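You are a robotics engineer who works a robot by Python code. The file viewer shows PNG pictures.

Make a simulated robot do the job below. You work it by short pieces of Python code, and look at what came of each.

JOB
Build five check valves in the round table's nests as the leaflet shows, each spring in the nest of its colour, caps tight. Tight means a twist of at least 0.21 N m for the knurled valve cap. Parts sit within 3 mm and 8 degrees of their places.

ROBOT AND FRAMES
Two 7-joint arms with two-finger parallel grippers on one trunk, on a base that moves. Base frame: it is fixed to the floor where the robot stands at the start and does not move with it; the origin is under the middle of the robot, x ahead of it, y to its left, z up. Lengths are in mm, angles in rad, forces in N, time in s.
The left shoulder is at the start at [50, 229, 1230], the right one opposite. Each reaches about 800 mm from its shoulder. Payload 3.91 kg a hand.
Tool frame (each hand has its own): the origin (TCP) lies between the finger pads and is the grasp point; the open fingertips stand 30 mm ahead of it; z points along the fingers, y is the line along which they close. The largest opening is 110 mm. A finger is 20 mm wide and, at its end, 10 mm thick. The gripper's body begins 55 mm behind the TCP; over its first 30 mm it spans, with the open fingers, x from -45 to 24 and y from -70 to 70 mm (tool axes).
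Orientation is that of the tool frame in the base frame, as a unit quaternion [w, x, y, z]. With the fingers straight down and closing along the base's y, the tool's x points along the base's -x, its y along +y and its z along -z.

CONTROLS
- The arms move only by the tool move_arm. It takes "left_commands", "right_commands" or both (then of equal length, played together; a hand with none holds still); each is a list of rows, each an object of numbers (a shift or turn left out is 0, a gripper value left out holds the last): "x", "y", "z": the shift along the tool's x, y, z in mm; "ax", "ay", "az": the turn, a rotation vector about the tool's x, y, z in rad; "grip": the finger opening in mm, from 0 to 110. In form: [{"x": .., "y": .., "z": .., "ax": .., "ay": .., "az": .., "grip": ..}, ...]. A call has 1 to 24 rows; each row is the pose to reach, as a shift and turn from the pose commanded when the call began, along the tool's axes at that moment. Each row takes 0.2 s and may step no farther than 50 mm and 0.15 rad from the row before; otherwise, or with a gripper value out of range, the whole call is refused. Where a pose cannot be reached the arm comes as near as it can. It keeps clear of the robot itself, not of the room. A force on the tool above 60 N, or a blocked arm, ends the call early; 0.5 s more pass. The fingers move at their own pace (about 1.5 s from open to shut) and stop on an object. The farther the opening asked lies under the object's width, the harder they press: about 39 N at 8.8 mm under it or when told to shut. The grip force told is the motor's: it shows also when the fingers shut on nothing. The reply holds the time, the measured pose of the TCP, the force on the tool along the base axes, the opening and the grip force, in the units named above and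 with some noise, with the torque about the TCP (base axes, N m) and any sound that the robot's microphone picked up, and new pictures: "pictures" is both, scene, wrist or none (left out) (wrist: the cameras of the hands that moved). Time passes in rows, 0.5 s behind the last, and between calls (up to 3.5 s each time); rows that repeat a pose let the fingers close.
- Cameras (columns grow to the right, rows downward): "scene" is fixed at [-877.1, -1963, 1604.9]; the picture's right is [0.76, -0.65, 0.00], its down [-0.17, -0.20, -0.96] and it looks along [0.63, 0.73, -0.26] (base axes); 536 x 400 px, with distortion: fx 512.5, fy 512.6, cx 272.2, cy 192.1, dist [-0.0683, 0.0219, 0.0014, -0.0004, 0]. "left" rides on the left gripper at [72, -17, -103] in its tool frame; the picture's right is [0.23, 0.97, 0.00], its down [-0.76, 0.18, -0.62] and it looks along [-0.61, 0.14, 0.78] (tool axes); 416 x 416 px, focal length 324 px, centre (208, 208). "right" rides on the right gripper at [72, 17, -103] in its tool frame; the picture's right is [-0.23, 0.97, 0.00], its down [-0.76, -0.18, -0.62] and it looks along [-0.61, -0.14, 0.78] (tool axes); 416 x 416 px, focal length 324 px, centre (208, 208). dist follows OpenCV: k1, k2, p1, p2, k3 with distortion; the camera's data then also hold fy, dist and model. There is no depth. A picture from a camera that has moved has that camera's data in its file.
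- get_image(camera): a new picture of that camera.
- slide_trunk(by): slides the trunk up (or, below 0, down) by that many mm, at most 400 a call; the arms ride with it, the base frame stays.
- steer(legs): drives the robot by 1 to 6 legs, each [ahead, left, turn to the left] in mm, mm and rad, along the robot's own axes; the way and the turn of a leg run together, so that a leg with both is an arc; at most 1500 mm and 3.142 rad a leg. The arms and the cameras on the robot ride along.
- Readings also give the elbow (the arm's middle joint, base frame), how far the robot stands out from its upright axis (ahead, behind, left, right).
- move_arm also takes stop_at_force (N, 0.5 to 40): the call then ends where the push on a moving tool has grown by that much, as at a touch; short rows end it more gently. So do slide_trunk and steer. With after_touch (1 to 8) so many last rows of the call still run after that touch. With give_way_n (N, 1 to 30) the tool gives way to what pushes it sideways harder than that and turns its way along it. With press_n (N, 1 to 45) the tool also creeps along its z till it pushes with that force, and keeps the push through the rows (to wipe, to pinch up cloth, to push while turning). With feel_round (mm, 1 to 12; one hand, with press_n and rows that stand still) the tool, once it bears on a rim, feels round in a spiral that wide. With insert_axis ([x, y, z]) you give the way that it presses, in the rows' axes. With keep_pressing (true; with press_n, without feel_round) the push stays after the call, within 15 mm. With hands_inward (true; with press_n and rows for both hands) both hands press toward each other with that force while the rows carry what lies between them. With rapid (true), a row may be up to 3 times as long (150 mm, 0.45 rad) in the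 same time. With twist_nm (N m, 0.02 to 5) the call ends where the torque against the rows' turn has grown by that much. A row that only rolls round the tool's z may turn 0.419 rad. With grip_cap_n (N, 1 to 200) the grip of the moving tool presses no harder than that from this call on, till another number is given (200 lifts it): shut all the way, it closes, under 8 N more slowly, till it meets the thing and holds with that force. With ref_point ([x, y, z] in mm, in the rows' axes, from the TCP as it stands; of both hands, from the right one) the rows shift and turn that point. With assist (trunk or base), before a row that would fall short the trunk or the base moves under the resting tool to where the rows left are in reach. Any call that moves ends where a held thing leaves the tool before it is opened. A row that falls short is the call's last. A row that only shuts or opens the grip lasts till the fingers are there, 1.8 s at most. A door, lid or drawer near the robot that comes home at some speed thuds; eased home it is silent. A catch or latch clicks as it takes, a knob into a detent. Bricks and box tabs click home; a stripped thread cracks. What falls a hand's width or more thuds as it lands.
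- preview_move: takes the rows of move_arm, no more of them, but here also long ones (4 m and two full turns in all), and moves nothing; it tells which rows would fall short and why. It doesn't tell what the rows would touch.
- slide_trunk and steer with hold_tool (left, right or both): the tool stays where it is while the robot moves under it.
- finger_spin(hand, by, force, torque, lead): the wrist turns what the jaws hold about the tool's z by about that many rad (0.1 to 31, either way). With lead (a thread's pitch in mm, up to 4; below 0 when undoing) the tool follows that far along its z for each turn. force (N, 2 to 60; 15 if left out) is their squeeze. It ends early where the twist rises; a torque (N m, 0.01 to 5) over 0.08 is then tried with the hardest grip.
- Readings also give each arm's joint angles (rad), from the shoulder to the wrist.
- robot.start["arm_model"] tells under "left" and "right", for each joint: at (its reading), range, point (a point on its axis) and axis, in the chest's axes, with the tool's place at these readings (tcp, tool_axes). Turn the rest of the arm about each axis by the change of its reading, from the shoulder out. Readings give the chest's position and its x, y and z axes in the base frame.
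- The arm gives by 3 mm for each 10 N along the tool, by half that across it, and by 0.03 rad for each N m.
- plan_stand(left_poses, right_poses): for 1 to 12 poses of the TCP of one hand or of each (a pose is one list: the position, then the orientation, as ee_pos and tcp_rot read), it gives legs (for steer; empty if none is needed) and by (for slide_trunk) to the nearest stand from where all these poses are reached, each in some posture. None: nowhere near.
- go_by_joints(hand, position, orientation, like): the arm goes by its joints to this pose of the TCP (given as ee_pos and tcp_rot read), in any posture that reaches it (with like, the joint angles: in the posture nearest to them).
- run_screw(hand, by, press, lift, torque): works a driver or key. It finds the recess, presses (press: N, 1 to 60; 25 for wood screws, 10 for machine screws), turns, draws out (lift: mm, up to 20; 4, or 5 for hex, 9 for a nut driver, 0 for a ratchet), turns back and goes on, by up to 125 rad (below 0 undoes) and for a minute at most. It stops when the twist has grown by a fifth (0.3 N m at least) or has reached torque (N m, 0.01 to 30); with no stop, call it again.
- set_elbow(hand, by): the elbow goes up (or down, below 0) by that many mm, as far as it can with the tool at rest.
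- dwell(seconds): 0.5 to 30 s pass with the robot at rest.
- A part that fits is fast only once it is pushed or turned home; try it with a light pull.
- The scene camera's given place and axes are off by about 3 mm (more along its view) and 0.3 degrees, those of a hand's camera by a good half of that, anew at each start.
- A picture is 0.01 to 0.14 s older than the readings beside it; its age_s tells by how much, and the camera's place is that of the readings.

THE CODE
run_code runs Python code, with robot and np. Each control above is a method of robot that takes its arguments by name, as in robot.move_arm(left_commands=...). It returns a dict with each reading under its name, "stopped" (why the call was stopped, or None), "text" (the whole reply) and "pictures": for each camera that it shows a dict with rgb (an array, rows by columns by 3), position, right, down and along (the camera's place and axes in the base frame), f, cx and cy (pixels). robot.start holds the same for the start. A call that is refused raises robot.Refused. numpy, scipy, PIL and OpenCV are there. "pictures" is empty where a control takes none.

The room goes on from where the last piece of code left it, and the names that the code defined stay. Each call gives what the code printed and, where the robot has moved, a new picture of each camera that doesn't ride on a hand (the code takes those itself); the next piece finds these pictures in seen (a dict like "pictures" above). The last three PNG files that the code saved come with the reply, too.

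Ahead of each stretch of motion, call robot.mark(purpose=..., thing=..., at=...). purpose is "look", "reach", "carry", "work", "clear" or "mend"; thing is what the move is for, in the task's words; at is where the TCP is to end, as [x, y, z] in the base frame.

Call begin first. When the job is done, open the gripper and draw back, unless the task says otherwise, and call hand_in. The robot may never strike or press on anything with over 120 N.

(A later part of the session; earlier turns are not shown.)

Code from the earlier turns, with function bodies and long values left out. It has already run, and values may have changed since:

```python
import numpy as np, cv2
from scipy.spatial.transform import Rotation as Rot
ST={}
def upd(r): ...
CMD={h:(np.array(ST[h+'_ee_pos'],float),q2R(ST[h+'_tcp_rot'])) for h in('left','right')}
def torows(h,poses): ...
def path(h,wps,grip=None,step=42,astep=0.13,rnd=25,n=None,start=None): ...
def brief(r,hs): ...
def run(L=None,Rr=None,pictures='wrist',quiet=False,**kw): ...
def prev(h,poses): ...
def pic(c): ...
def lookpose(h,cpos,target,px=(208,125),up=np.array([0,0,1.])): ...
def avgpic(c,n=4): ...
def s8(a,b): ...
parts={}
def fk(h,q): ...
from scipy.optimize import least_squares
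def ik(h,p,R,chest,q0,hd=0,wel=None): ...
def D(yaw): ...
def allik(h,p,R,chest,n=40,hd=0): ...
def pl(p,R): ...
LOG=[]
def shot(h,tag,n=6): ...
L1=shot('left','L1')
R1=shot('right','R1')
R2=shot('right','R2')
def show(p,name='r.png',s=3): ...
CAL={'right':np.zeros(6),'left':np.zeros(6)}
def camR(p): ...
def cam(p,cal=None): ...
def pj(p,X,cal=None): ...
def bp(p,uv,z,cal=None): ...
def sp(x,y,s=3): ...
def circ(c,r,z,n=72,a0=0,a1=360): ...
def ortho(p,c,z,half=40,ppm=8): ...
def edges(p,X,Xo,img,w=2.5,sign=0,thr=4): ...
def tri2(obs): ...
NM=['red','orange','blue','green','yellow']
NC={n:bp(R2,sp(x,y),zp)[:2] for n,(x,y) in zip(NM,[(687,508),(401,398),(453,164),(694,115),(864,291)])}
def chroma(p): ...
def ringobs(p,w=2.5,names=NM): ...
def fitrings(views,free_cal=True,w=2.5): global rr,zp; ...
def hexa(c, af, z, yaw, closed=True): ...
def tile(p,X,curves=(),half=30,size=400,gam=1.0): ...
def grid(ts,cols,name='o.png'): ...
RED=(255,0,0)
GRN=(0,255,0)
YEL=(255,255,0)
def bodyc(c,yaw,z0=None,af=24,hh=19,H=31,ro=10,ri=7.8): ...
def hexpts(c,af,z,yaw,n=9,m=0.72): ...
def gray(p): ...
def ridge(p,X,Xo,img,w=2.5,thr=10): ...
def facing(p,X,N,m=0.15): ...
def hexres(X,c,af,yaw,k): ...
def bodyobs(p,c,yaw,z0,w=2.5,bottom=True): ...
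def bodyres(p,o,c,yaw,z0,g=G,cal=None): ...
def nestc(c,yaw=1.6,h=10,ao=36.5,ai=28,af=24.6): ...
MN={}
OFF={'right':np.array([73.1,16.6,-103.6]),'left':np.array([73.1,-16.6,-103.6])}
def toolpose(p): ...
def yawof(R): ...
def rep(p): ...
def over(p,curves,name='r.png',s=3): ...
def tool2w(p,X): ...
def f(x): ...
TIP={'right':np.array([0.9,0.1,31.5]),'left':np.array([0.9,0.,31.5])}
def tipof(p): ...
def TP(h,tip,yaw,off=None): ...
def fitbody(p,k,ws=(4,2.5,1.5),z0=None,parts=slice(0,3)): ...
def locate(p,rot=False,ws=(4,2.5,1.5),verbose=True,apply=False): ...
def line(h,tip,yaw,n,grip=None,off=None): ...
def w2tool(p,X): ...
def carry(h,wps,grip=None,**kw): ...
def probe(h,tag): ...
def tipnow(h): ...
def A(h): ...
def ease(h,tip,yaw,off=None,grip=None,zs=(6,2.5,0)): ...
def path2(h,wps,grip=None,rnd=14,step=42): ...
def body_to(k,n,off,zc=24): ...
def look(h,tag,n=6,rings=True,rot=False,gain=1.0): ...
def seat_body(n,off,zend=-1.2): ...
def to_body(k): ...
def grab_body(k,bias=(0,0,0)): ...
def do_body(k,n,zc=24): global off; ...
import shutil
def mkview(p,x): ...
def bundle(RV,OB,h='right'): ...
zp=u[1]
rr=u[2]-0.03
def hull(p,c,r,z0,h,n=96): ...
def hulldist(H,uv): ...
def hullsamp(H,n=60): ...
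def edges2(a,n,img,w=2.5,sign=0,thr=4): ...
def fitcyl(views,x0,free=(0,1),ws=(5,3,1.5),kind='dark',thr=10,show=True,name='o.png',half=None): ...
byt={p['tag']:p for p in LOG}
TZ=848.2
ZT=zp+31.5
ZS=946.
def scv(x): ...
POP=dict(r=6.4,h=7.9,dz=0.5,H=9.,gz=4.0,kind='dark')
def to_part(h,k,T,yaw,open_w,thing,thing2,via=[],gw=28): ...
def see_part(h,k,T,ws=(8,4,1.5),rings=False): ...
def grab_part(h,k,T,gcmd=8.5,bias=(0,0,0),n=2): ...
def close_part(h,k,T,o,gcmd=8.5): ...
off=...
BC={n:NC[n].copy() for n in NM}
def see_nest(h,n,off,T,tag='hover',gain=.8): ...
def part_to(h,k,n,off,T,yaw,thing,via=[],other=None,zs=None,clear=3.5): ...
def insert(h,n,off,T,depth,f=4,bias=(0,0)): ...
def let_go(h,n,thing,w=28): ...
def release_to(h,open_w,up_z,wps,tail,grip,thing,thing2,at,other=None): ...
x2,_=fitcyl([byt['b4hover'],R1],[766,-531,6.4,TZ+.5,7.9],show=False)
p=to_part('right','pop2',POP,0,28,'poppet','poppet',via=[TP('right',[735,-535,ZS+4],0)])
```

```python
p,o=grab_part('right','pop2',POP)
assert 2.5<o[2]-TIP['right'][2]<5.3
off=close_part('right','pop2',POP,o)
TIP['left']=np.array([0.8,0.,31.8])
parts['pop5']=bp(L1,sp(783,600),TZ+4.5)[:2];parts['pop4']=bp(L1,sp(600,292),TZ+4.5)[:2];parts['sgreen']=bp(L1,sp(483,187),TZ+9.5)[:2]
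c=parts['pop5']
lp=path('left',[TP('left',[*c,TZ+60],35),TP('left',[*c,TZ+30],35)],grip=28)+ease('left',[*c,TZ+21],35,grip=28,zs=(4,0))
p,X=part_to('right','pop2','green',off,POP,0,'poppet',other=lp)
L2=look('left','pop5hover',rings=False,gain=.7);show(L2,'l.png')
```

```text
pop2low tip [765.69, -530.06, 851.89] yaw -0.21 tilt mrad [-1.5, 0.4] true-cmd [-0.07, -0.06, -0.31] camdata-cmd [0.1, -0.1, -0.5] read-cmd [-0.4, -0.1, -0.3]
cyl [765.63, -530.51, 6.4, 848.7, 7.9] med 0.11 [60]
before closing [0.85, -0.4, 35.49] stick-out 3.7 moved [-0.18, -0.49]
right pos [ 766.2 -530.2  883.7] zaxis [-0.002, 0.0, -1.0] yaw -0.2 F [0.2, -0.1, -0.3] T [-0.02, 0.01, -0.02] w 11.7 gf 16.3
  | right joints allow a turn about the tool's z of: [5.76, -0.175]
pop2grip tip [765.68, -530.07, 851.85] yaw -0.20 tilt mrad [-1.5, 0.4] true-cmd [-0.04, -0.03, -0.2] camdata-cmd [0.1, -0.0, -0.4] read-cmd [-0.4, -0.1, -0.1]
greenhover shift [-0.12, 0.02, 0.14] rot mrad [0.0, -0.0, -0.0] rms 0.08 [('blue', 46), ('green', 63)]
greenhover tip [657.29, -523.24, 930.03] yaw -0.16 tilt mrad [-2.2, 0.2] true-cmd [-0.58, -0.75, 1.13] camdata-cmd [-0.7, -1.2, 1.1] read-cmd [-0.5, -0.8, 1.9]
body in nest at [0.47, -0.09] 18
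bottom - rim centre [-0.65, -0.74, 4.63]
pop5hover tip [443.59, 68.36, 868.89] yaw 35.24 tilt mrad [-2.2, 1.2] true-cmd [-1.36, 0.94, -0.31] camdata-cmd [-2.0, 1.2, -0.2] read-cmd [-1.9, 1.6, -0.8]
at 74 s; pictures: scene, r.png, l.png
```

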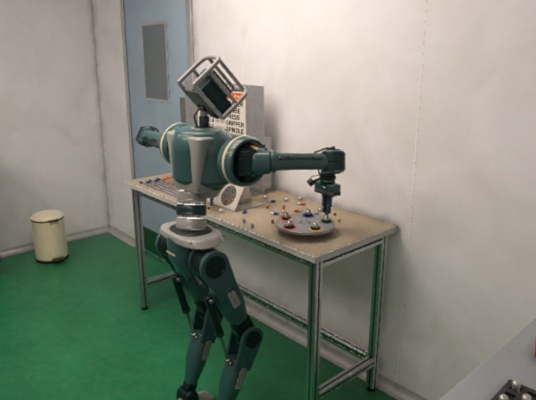

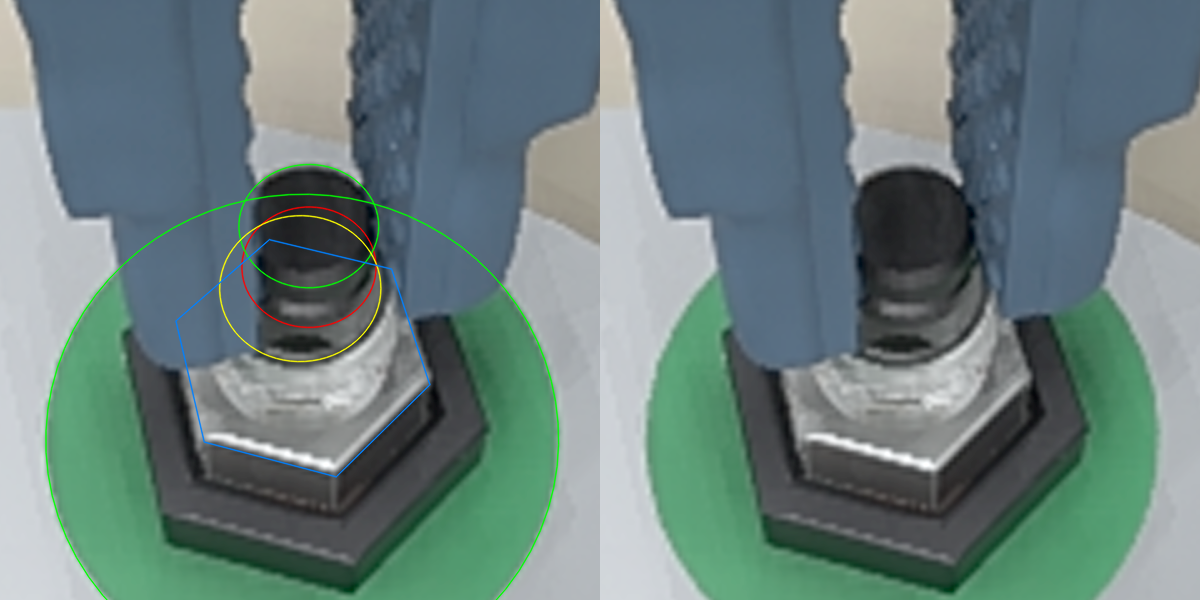

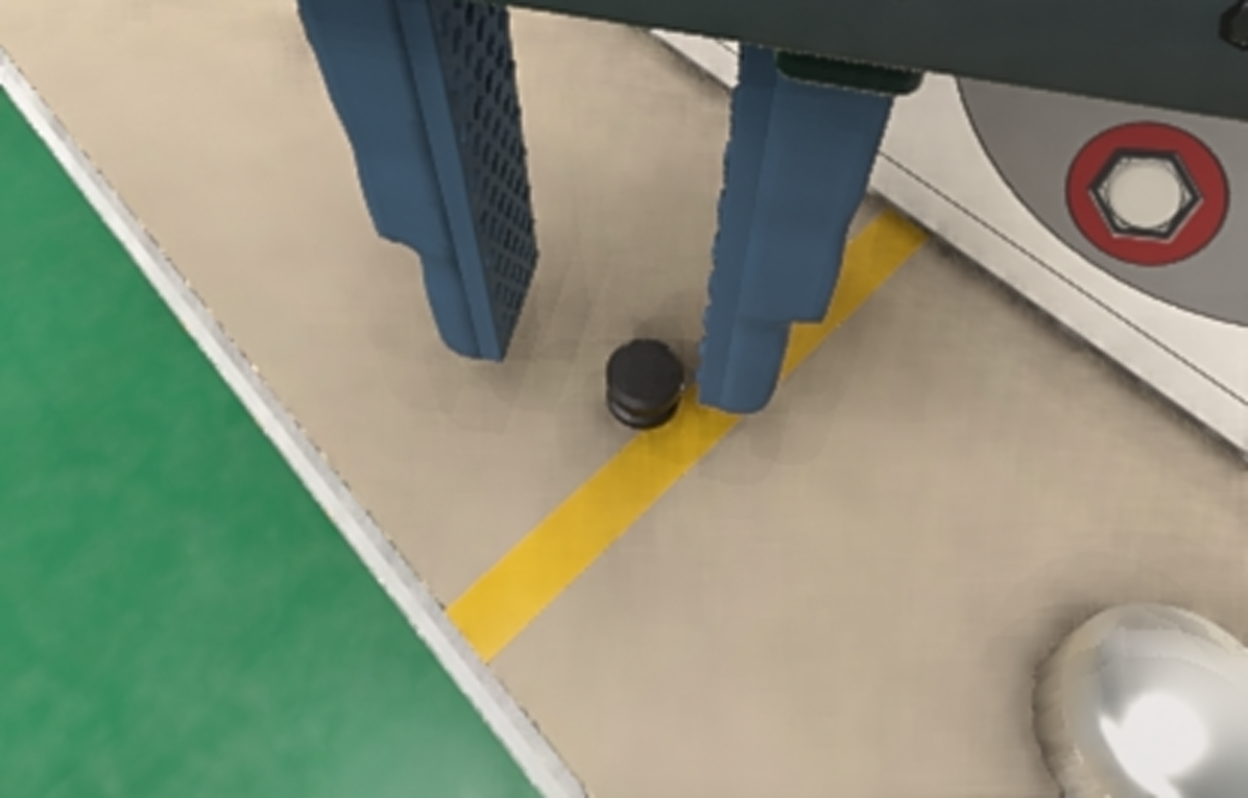

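```python
BC['green']=NC['green']+[0.35,-0.1]
p,X=insert('right','green',off,POP,3.0)
shutil.copy('r.png','r0.png')
if X[2]<ZT-1.8: p=let_go('right','green','poppet')
TIP['left']=np.array([0.,0.,31.8])
L1['raw']={k:np.array(L1[k]).copy() for k in('position','right','down','along')}
obsL=[(L1,109.8,1,1,(256,308)),(L1,109.8,1,-1,(305,213)),(L1,109.8,-1,1,(983,463)),(L1,109.8,-1,-1,(983,343)),(L2,L2['w'],1,1,(502,360)),(L2,L2['w'],1,-1,(538,256)),(L2,L2['w'],-1,1,(699,403))]
ph=byt2={q['tag']:q for q in LOG}['pop3hover']
obsR=[(R2,110,-1,1,(985,313)),(R2,110,-1,-1,(934,220)),(R2,110,1,1,(257,472)),(R2,110,1,-1,(257,355)),(ph,ph['w'],-1,1,(737,367)),(ph,ph['w'],-1,-1,(701,266)),(ph,ph['w'],1,1,(540,412))]
def f(x): return np.concatenate([pj(p,tool2w(p,[x[0]+sx*x[3],x[1]+sy*(w/2+x[4]),x[2]]))-sp(*uv) for p,w,sy,sx,uv in obsR])
s=least_squares(f,[0,0,30,10,0]);xR=s.x;print('right',s.x.round(2).tolist(),s.fun)
def f(x): return np.concatenate([pj(p,tool2w(p,[x[0]+sx*xR[3],x[1]+sy*(w/2+xR[4]),x[2]]))-sp(*uv) for p,w,sy,sx,uv in obsL])
s=least_squares(f,[0,0,30]);print('left',s.x.round(2).tolist(),s.fun,L2['w'],ph['w'])
```

```text
right pos [ 657.2 -523.2  954. ] zaxis [-0.002, 0.0, -1.0] yaw -0.2 F [0.2, -0.1, -1.3] T [0.05, -0.03, -0.06] w 11.7 gf 15.4
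  | right joints allow a turn about the tool's z of: [5.236, -0.698]
greenin shift [0.1, -0.05, 0.17] rot mrad [0.0, 0.0, -0.0] rms 0.08 [('blue', 42), ('green', 60)]
greenin tip [657.76, -522.68, 922.69] yaw -0.23 tilt mrad [-0.5, -1.2] true-cmd [-0.51, -0.04, 0.29] camdata-cmd [-0.3, 0.3, 0.4] read-cmd [-1.9, -0.5, -0.2]
body in nest at [0.37, -0.11] 18
bottom - rim centre [-0.53, -0.07, -2.71]
right pos [ 657.1 -523.2  954. ] zaxis [-0.002, 0.0, -1.0] yaw -0.2 F [0.2, 0.5, -0.4] T [0.0, 0.0, 0.01] w 27.6 gf 0.1
  | right joints allow a turn about the tool's z of: [5.236, -0.698]
greenopen shift [0.08, -0.06, 0.07] rot mrad [-0.0, 0.0, 0.0] rms 0.07 [('blue', 42), ('green', 53)]
greenopen tip [657.67, -522.74, 922.54] yaw -0.24 tilt mrad [-0.6, -1.2] true-cmd [-0.6, -0.1, 0.14] camdata-cmd [-0.4, 0.2, 0.3] read-cmd [-2.0, -0.5, -0.2]
right [0.64, -0.03, 30.9, 9.46, 1.0] [ 0.2 -0.3 -0.   0.3  0.1 -0.1  0.  -0.2  0.1 -0.3 -0.4  0.1 -0.1  0.5]
left [-0.28, 1.93, 29.42] [ 0.3  0.4 -0.3  0.2 -0.   0.3 -0.1 -0.9 -0.   0.2  0.3 -0.7 -0.2  0.5] 28.4 28.3
at 75 s; pictures: scene, r0.png, r.png
```

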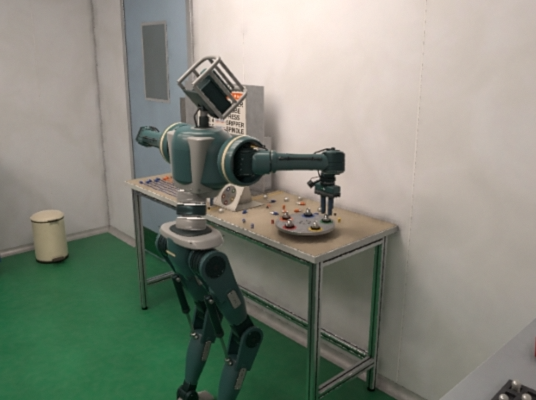

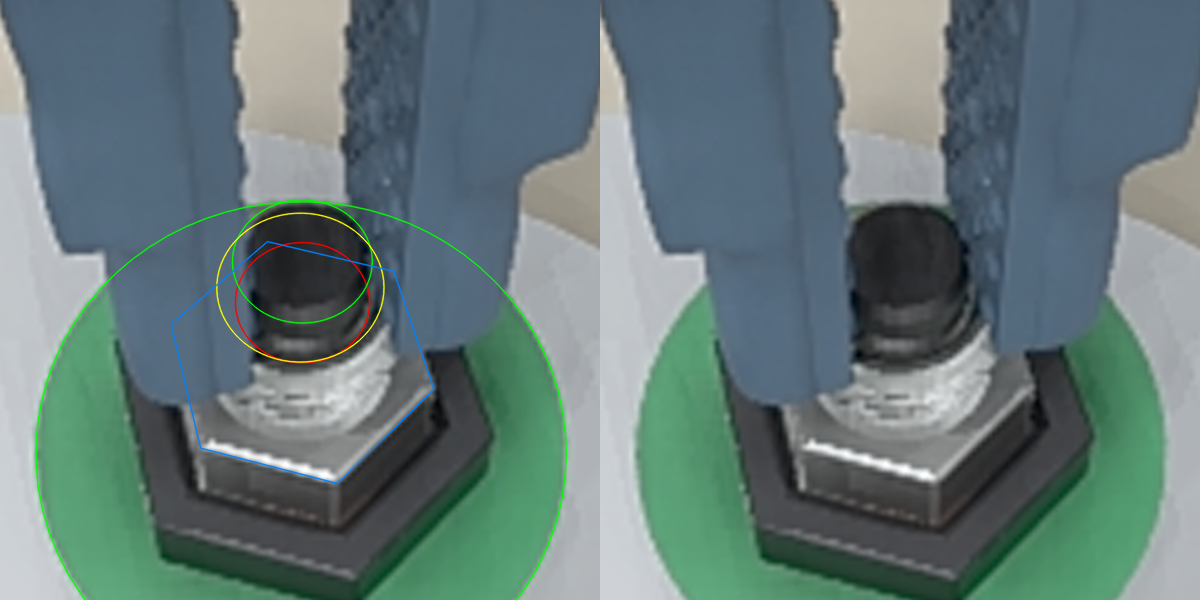

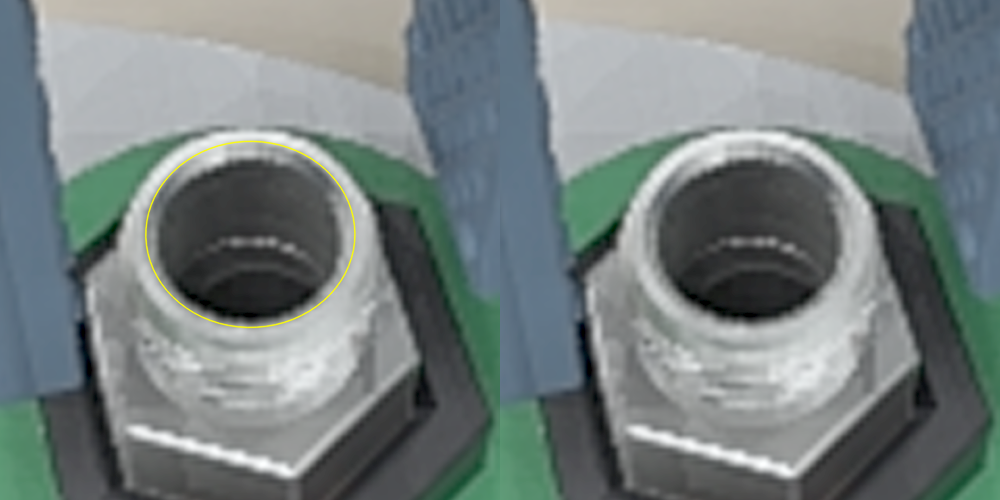

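```python
CAL['left'][3:]=MN['left'].T@np.array([0.15,-2.0,1.5])
x,T1=fitcyl([L2],[*parts['pop5'],6.4,TZ+.5,7.9],ws=(10,6,3,1.5),show=False);parts['pop5']=x[:2]
x,T2=fitcyl([L2],x,free=(0,1,3),ws=(1.5,),show=False)
x,T3=fitcyl([L1],[*parts['pop5'],6.4,TZ+.5,7.9],ws=(5,3,1.5),show=False)
x,T4=fitcyl([L1],[*parts['pop4'],6.4,TZ+.5,7.9],ws=(5,3,1.5),show=False);parts['pop4']=x[:2]
grid(T1+T2+T3+T4,4)
for n,yaw in(('red',-30),('orange',-30),('red',-10),('blue',-30)):
    print(n,yaw,end=' ');prev('left',[(*TP('left',[445,67,960],35),None),(*TP('left',[480,-200,960],0),None),(*TP('left',[*NC[n],950],yaw),None),(*TP('left',[*NC[n],922],yaw),None)])
print('blue spring');prev('left',[(*TP('left',[445,67,960],35),None),(*TP('left',[439,-288,950],-40),None),(*TP('left',[439,-288,857],-40),None)])
pt=lambda h,x,y,z,yaw:pl(*TP(h,[x,y,z],yaw))
r=robot.plan_stand(right_poses=[pt('right',848,-400,852,0),pt('right',655,-414,922,0),pt('right',788,-479,857,0),pt('right',556,-559,922,0),pt('right',545,-300,857,30),pt('right',490,-473,922,40)],left_poses=[pt('left',655,-414,922,-30),pt('left',658,-522,922,-40),pt('left',438,240,857,40),pt('left',729,-169,857,0),pt('left',551,-383,922,-40)]);print(r['text'])
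```

```text
cyl [447.12, 64.67, 6.4, 848.7, 7.9] med 0.11 [60]
cyl [447.19, 64.75, 6.4, 848.48, 7.9] med 0.12 [60]
cyl [445.76, 65.63, 6.4, 848.7, 7.9] med 0.09 [60]
cyl [453.81, 178.73, 6.4, 848.7, 7.9] med 0.19 [60]
red -30 every row is in reach
orange -30 every row is in reach
red -10 every row is in reach
blue -30 every row is in reach
blue spring
every row is in reach
legs: None
by: None
at 75 s; pictures: scene, o.png
```

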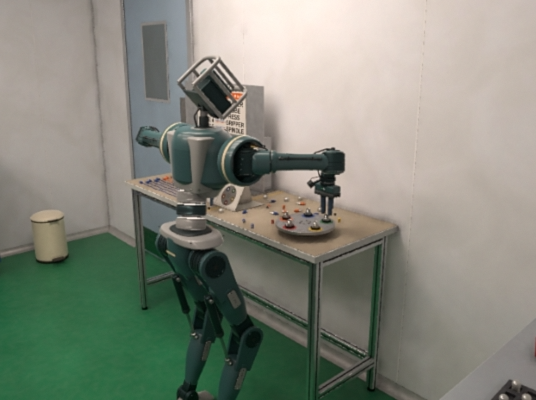

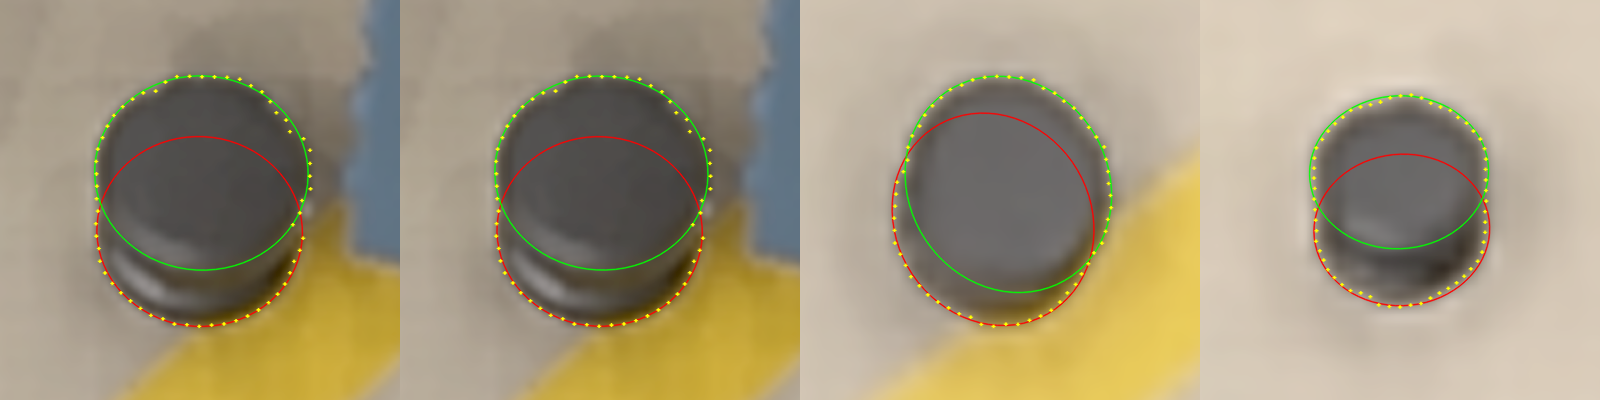

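```python
robot.mark(purpose='reach',thing='poppet',at=[*parts['pop5'],TZ+35])
p,o=grab_part('left','pop5',POP,n=3)
assert 2.5<o[2]-TIP['left'][2]<5.3
offL=close_part('left','pop5',POP,o)
```

```text
pop5low tip [447.05, 65.71, 851.66] yaw 35.22 tilt mrad [-0.6, 2.9] true-cmd [-0.04, 0.94, -0.54] camdata-cmd [-0.0, 1.2, -0.9] read-cmd [-0.1, 1.5, -0.6]
cyl [447.1, 65.03, 6.4, 848.7, 7.9] med 0.11 [58]
before closing [0.36, -0.59, 35.26] stick-out 3.5 moved [-0.02, 0.35]
left pos [446.9  66.1 883.4] zaxis [-0.001, 0.002, -1.0] yaw 35.1 F [0.2, 0.2, 0.1] T [0.01, -0.01, 0.03] w 12.0 gf 12.4
  | left joints allow a turn about the tool's z of: [4.189, -1.745]
pop5grip tip [446.97, 65.83, 851.53] yaw 35.21 tilt mrad [-0.7, 3.0] true-cmd [-0.1, 0.59, -0.4] camdata-cmd [-0.1, 0.8, -0.7] read-cmd [-0.2, 1.0, -0.3]
at 77 s; pictures: scene, l.png
```

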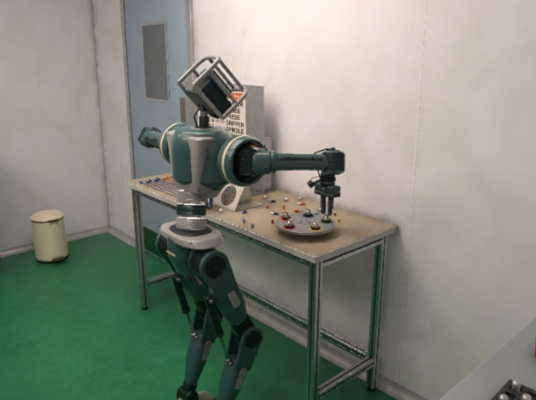

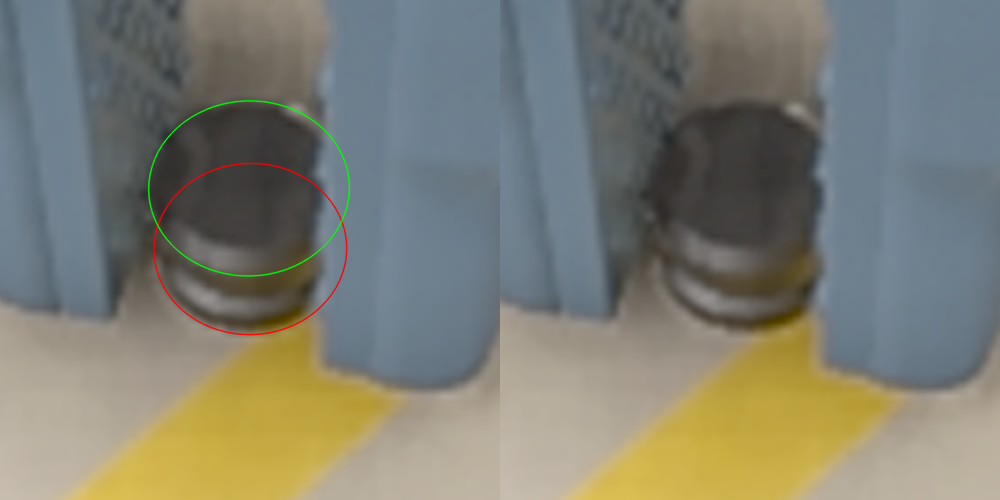

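```python
t=tipnow('right')
rp=path('right',[TP('right',[t[0],t[1],955],0),TP('right',[690,-625,985],0)])
p,X=part_to('left','pop5','red',offL,POP,-20,'poppet',other=rp,clear=5)
L3=p;locate(L3,True);over(L3,[(circ(NC[m],rr,zp),GRN) for m in NM],'l2.png')
```

```text
redhover shift [-0.17, 0.84, 0.27] rot mrad [0.0, -0.0, -0.0] rms 0.23 [('red', 64), ('orange', 75), ('blue', 13), ('yellow', 49)]
redhover tip [490.48, -472.34, 931.52] yaw -20.01 tilt mrad [-0.2, -0.2] true-cmd [0.11, 0.66, 1.36] camdata-cmd [0.3, -0.2, 1.7] read-cmd [0.6, -0.3, 1.2]
body in nest at [-0.1, -0.19] 18
bottom - rim centre [0.1, 0.66, 6.36]
redhover shift [-0.02, -0.03, -0.17] rot mrad [2.0, -0.0, -2.7] rms 0.15 [('red', 64), ('orange', 74), ('blue', 13), ('yellow', 49)]
at 82 s; pictures: scene, l.png, l2.png
```

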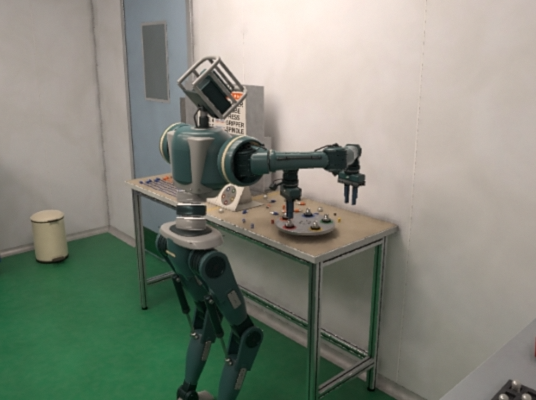

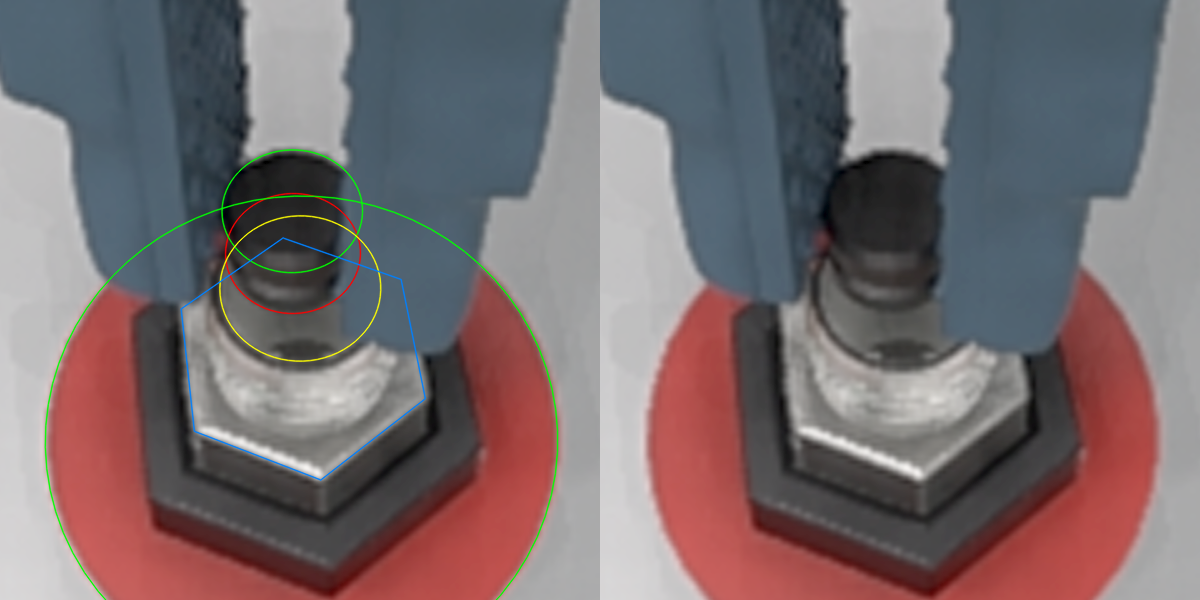

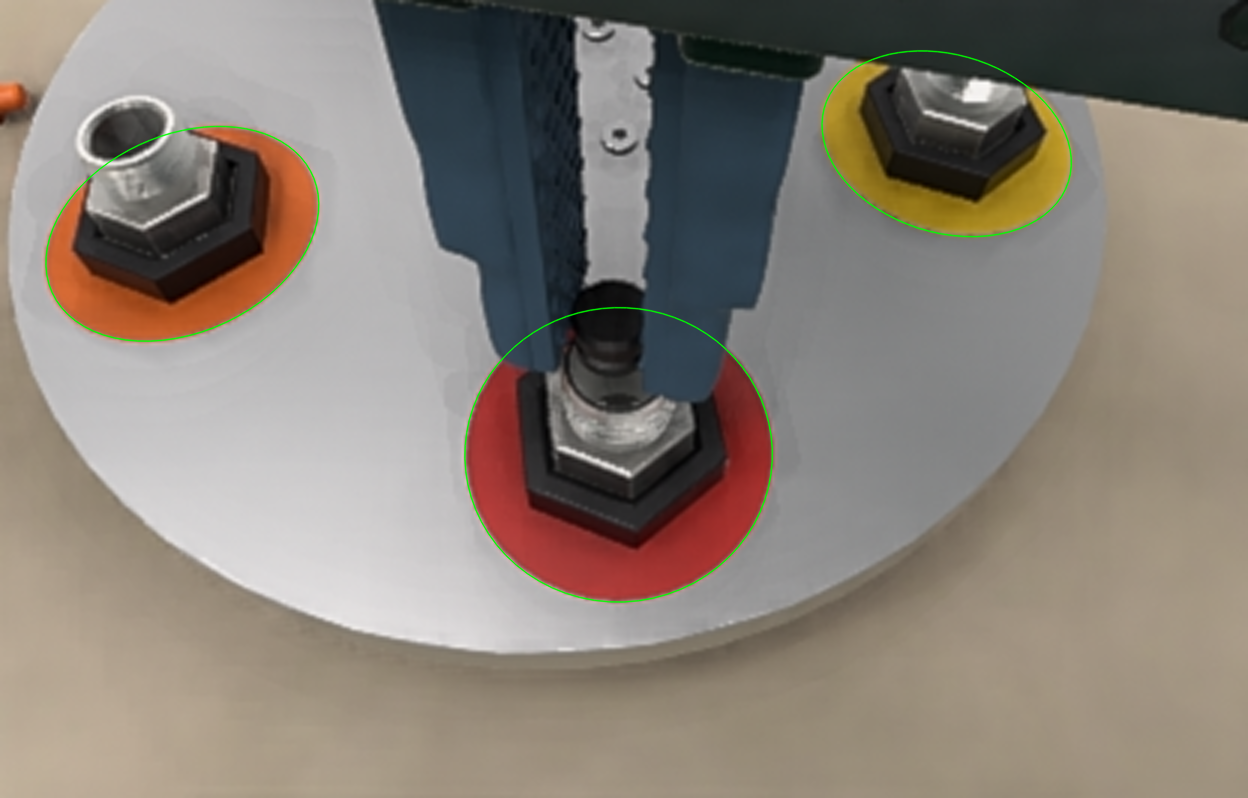

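```python
# fold the seen camera rotation into the left calibration, keeping the fingertips' image place
def setrotL(rv):
    o0=MN['left']@CAL['left'][3:]+OFF['left'];v=Rot.from_rotvec(CAL['left'][:3]).inv().apply(MN['left'].T@(TIP['left']-o0))
    CAL['left'][:3]=rv;o1=TIP['left']-MN['left']@Rot.from_rotvec(rv).apply(v);CAL['left'][3:]=MN['left'].T@(o1-OFF['left'])
setrotL(camR(L3).T@np.array([2.0,0,-2.7])*1e-3*0.85)
BC['red']=NC['red']+[-0.1,-0.2]
p,X=insert('left','red',offL,POP,3.0)
shutil.copy('l.png','l0.png')
if X[2]<ZT-1.8: p=let_go('left','red','poppet')
```

```text
left pos [ 489.7 -473.1  954. ] zaxis [-0.002, 0.002, -1.0] yaw -20.0 F [0.2, 0.2, 1.1] T [0.03, -0.03, -0.05] w 11.8 gf 16.3
  | left joints allow a turn about the tool's z of: [4.189, -1.745]
redin shift [-0.93, 0.09, -0.06] rot mrad [0.0, -0.0, -0.0] rms 0.15 [('red', 62), ('orange', 74), ('yellow', 37)]
redin tip [488.97, -473.29, 922.53] yaw -19.94 tilt mrad [-1.2, 0.5] true-cmd [-1.27, -0.1, 0.37] camdata-cmd [-0.4, -0.5, 0.9] read-cmd [-0.6, 0.1, 0.0]
body in nest at [-0.29, -0.27] 18
bottom - rim centre [-1.32, -0.09, -2.63]
left pos [ 489.6 -473.1  954. ] zaxis [-0.002, 0.002, -1.0] yaw -20.0 F [-0.5, -0.6, -0.7] T [0.01, -0.02, 0.03] w 27.8 gf 0.1
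  | left joints allow a turn about the tool's z of: [4.189, -1.745]
redopen shift [-0.97, 0.08, -0.06] rot mrad [0.0, 0.0, -0.0] rms 0.15 [('red', 57), ('orange', 74), ('yellow', 27)]
redopen tip [488.83, -473.3, 922.54] yaw -19.95 tilt mrad [-1.1, 0.5] true-cmd [-1.42, -0.11, 0.38] camdata-cmd [-0.6, -0.5, 1.0] read-cmd [-0.7, 0.1, 0.0]
at 84 s; pictures: scene, l0.png, l.png
```

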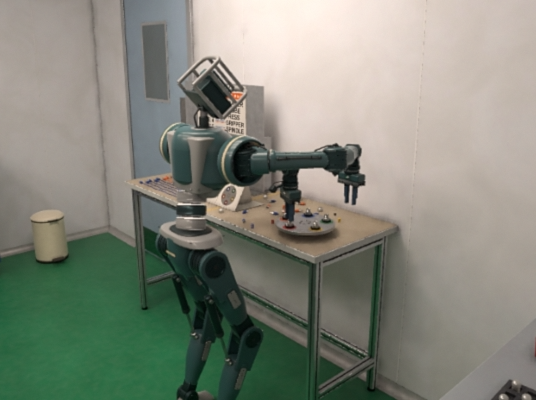

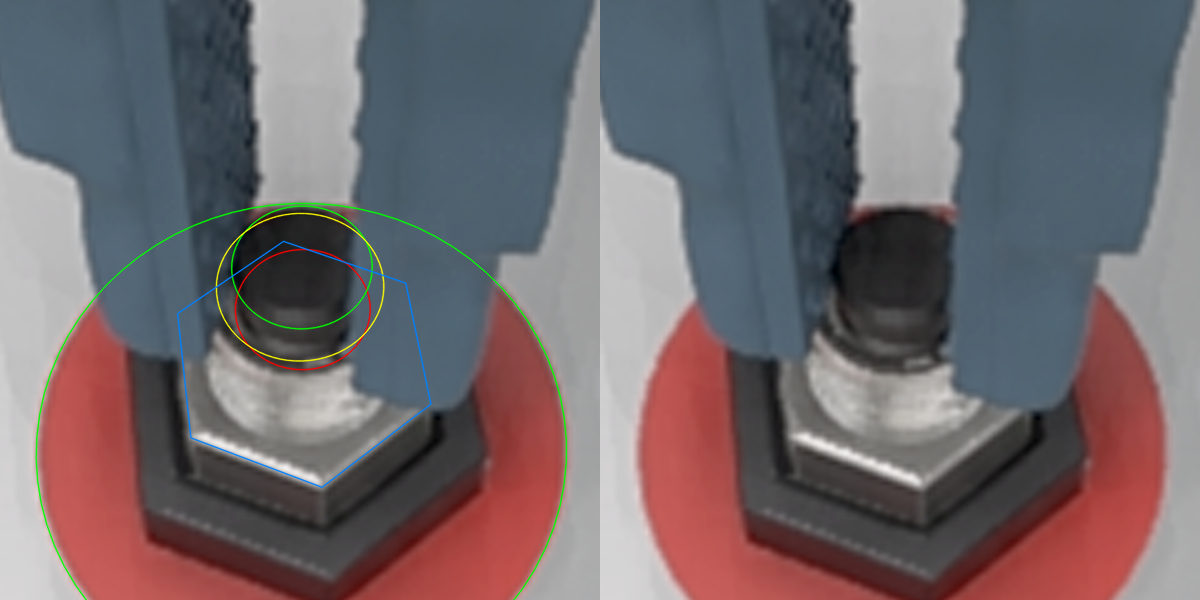

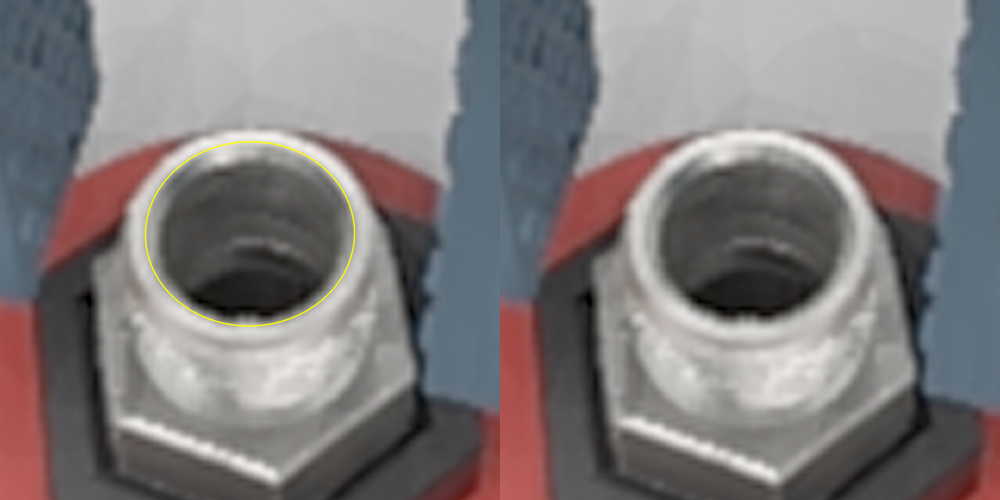

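```python
parts['pop4']=parts['pop4']+[1,-0.5]
p=to_part('left','pop4',POP,35,28,'poppet','poppet',via=[TP('left',[457,140,ZS+2],32)])
```

```text
pop4hover tip [457.53, 176.4, 862.63] yaw 34.77 tilt mrad [1.9, 0.4] true-cmd [-0.23, -0.02, 0.23] camdata-cmd [-0.5, -0.0, 0.5] read-cmd [0.0, 0.0, 0.0]
cyl [456.48, 177.96, 6.4, 848.7, 7.9] med 0.09 [60]
at 89 s; pictures: scene, l.png
```

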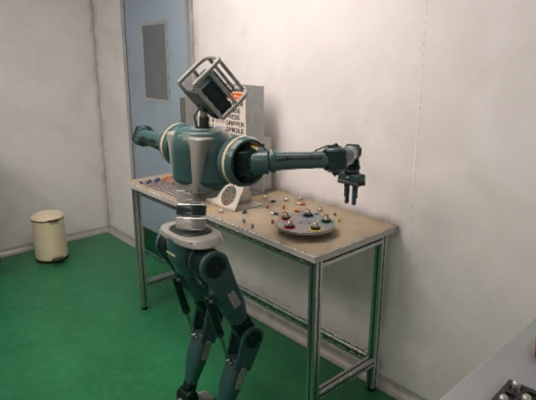

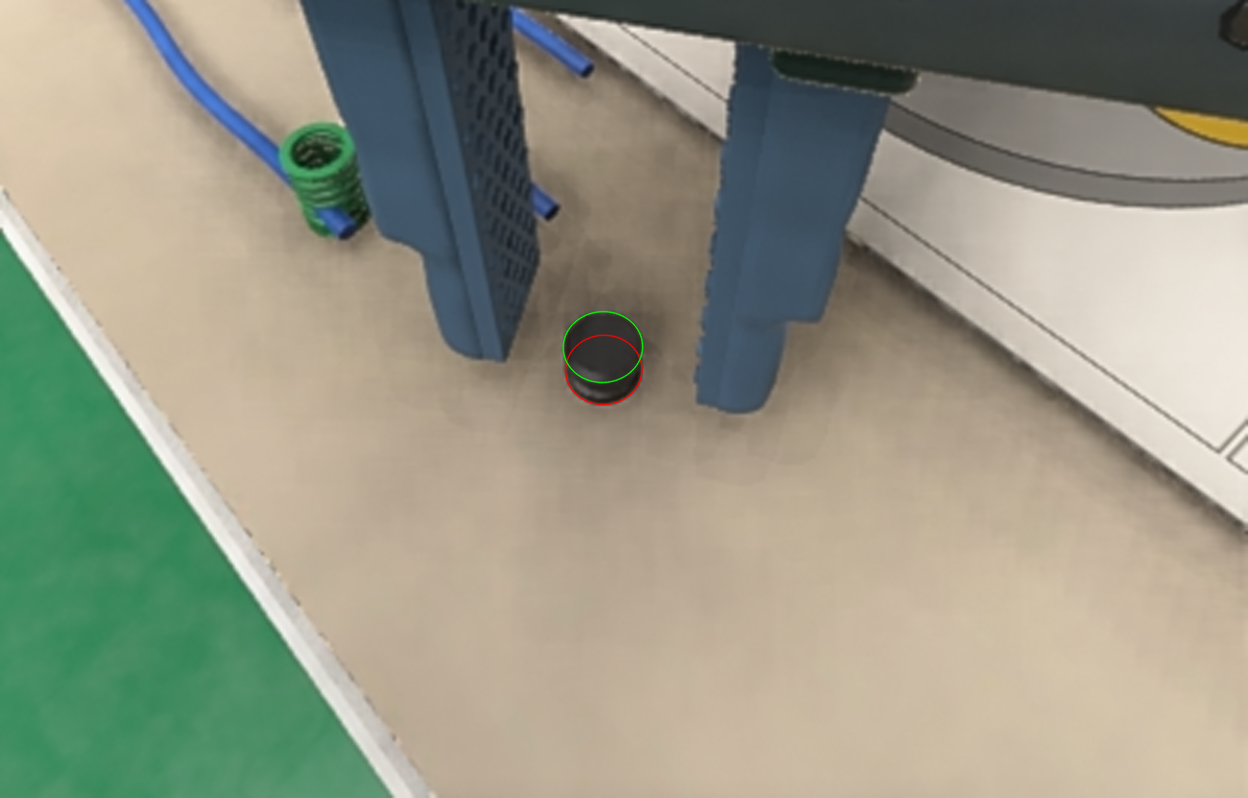

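```python
CMD['left']=(CMD['left'][0],D(35))
x,_=fitcyl([p],[*bp(p,sp(326,180),TZ+9.5)[:2],6.4,TZ+.2,18.3],kind='col',show=False);parts['sgreen']=x[:2]
p,o=grab_part('left','pop4',POP,n=2)
assert 2.5<o[2]-TIP['left'][2]<5.3
offL=close_part('left','pop4',POP,o)
p,X=part_to('left','pop4','orange',offL,POP,-20,'poppet',via=[TP('left',[470,-60,ZS],10,offL)])
```

```text
cyl [441.51, 236.07, 6.4, 848.4, 18.3] med 0.47 [53]
pop4low tip [455.1, 178.99, 854.64] yaw 34.82 tilt mrad [2.5, -0.8] true-cmd [-1.45, 1.05, 2.44] camdata-cmd [-1.7, 1.9, 4.1] read-cmd [-2.8, 0.7, 2.4]
cyl [456.84, 178.29, 6.4, 848.7, 7.9] med 0.12 [60]
before closing [-1.02, -1.55, 38.24] stick-out 6.4 moved [0.36, 0.34]
Traceback (most recent call last):
  File "code53", line 5, in <module>
    assert 2.5<o[2]-TIP['left'][2]<5.3
           ^^^^^^^^^^^^^^^^^^^^^^^^^^^
AssertionError
at 89 s; pictures: scene
```

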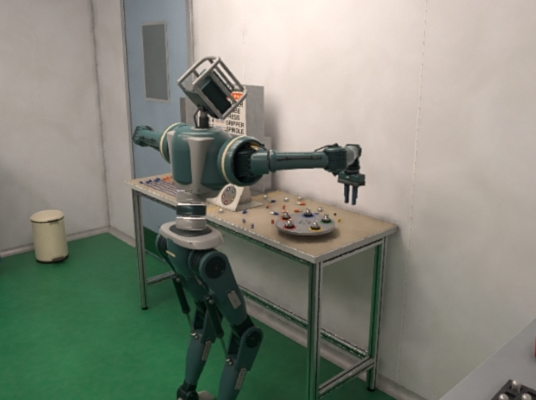

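```python
CMD['left']=(toolpose(p)[0]+[0,0,0.3],CMD['left'][1]);parts['pop4']=tool2w(p,o)[:2]
p,o=grab_part('left','pop4',POP,n=1)
if 2.5<o[2]-TIP['left'][2]<5.3:
    offL=close_part('left','pop4',POP,o);shutil.copy('l.png','l0.png')
    p,X=part_to('left','pop4','orange',offL,POP,-20,'poppet',via=[TP('left',[470,-60,ZS],10,offL)])
```

```text
pop4low tip [455.81, 177.29, 851.45] yaw 34.75 tilt mrad [3.2, -0.8] true-cmd [-1.13, -0.98, -0.75] camdata-cmd [-2.2, -1.1, -0.8] read-cmd [-0.5, -2.0, -1.6]
cyl [456.23, 178.07, 6.4, 848.7, 7.9] med 0.10 [60]
before closing [-0.78, 0.41, 35.05] stick-out 3.2 moved [-0.61, -0.22]
left pos [456.5 178.2 883.4] zaxis [0.002, 0.001, -1.0] yaw 34.8 F [0.2, 0.2, 0.7] T [-0.04, 0.04, 0.01] w 11.7 gf 16.1
  | left joints allow a turn about the tool's z of: [3.665, -2.094]
pop4grip tip [456.33, 178.11, 852.15] yaw 34.68 tilt mrad [1.2, 0.2] true-cmd [0.02, 0.31, 0.33] camdata-cmd [-0.1, 0.5, 0.8] read-cmd [0.2, 0.4, -0.2]
orangehover shift [-0.57, 0.34, -0.03] rot mrad [0.0, -0.0, -0.0] rms 0.12 [('red', 32), ('orange', 63), ('blue', 13)]
orangehover tip [549.2, -381.52, 927.24] yaw -19.85 tilt mrad [2.7, 0.4] true-cmd [-1.42, 1.9, -1.21] camdata-cmd [-0.8, 2.2, -1.7] read-cmd [-2.0, 2.3, -1.8]
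body in nest at [0.51, 0.2] 18
bottom - rim centre [-1.33, 1.91, 2.29]
at 96 s; pictures: scene, l0.png, l.png
```

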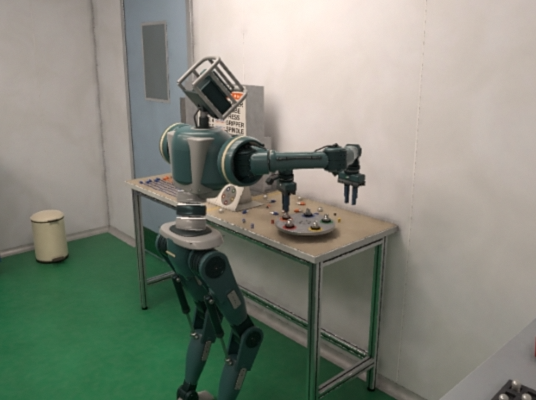

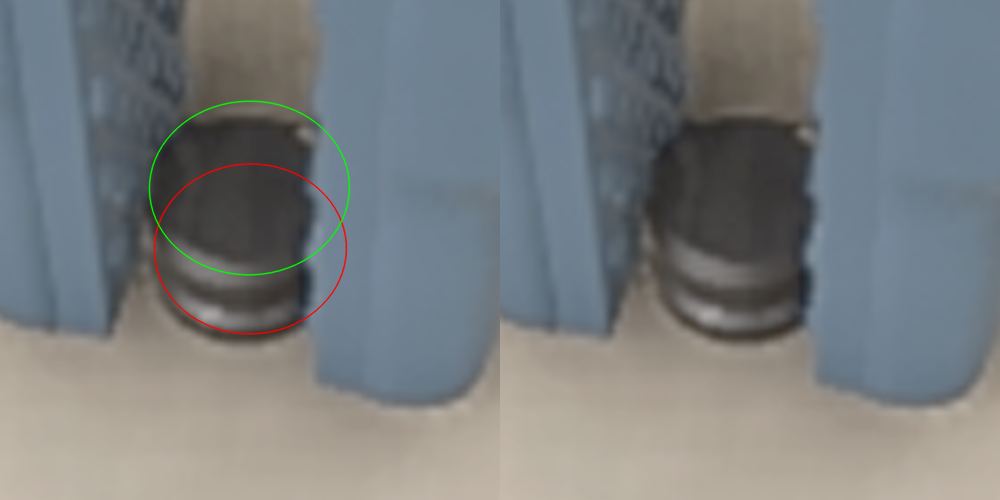

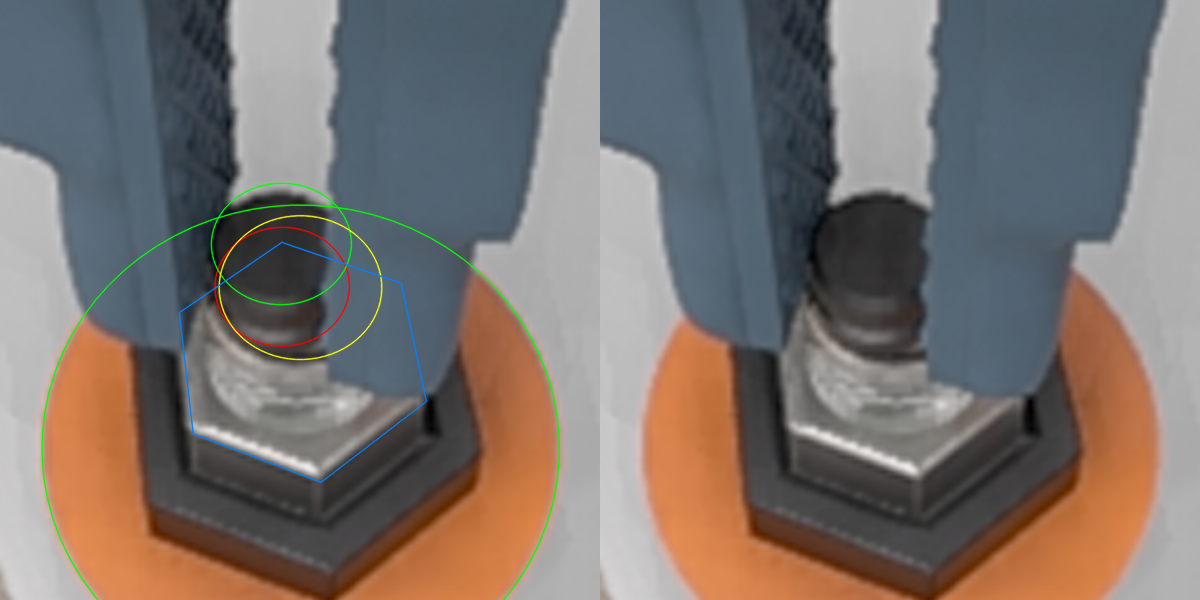

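```python
def fit_held(p,off,T,z=None,ws=(4,2,1.5),kind=None):
    o=np.array(off,float);h=p['hand'];kind=kind or T['kind']
    if z is not None: o[2]+=tool2w(p,o)[2]-z
    def H(x): X=tool2w(p,[x,o[1],o[2]]);return hull(p,X[:2],T['r'],X[2]+T['dz'],T['h'])
    for w in ws:
        a,n=hullsamp(H(o[0]),80);m=abs(n[:,1])>.82
        uv,ok=edges2(a[m],n[m],gray(p),w,1,8) if kind=='dark' else edges2(a[m],n[m],p['rgb'].astype(float),w,0,10)
        s=least_squares(lambda x:hulldist(H(x[0]),uv[ok]),[o[0]],loss='soft_l1',f_scale=.4);o[0]=s.x[0]
    print('held',o.round(2).tolist(),'res',np.median(s.fun).round(2),np.median(abs(s.fun)).round(2),ok.sum());return o
def close_part(h,k,T,o,gcmd=8.5):
    run(**{A(h):[(*CMD[h],gcmd)]},pictures='none')
    p=look(h,k+'grip',rings=False,gain=0);o=o.copy();o[1]=TIP[h][1];o=fit_held(p,o,T,TZ);X=tool2w(p,o)
    im=tile(p,X,[(circ(X,T['r'],X[2]+T['dz']),RED),(circ(X,T['r'],X[2]+T['dz']+T['h']),GRN)],half=35,size=500,gam=.6)
    grid([im,tile(p,X,half=35,size=500,gam=.6)],2,h[0]+'0.png');return o
byt={q['tag']:q for q in LOG}
offL=fit_held(byt['pop4grip'],offL,POP,TZ)
BC['orange']=NC['orange']+[0.4,0.2]
run(L=[(*TP('left',[*BC['orange'],ZT+1.5],-20,offL),None)],pictures='none',quiet=True)
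p,X=see_nest('left','orange',offL,POP,gain=.7)
```

```text
held [-0.26, 0.0, 35.75] res -0.24 0.24 29
orangehover shift [-0.23, 0.17, 0.61] rot mrad [0.0, -0.0, -0.0] rms 0.11 [('red', 30), ('orange', 63), ('blue', 10)]
orangehover tip [551.8, -383.28, 927.81] yaw -19.76 tilt mrad [2.3, 0.5] true-cmd [0.31, 0.12, 0.66] camdata-cmd [0.4, -0.0, -0.1] read-cmd [1.4, -0.2, 0.3]
body in nest at [0.5, 0.25] 18
bottom - rim centre [0.39, 0.13, 2.16]
at 96 s; pictures: scene, l.png
```

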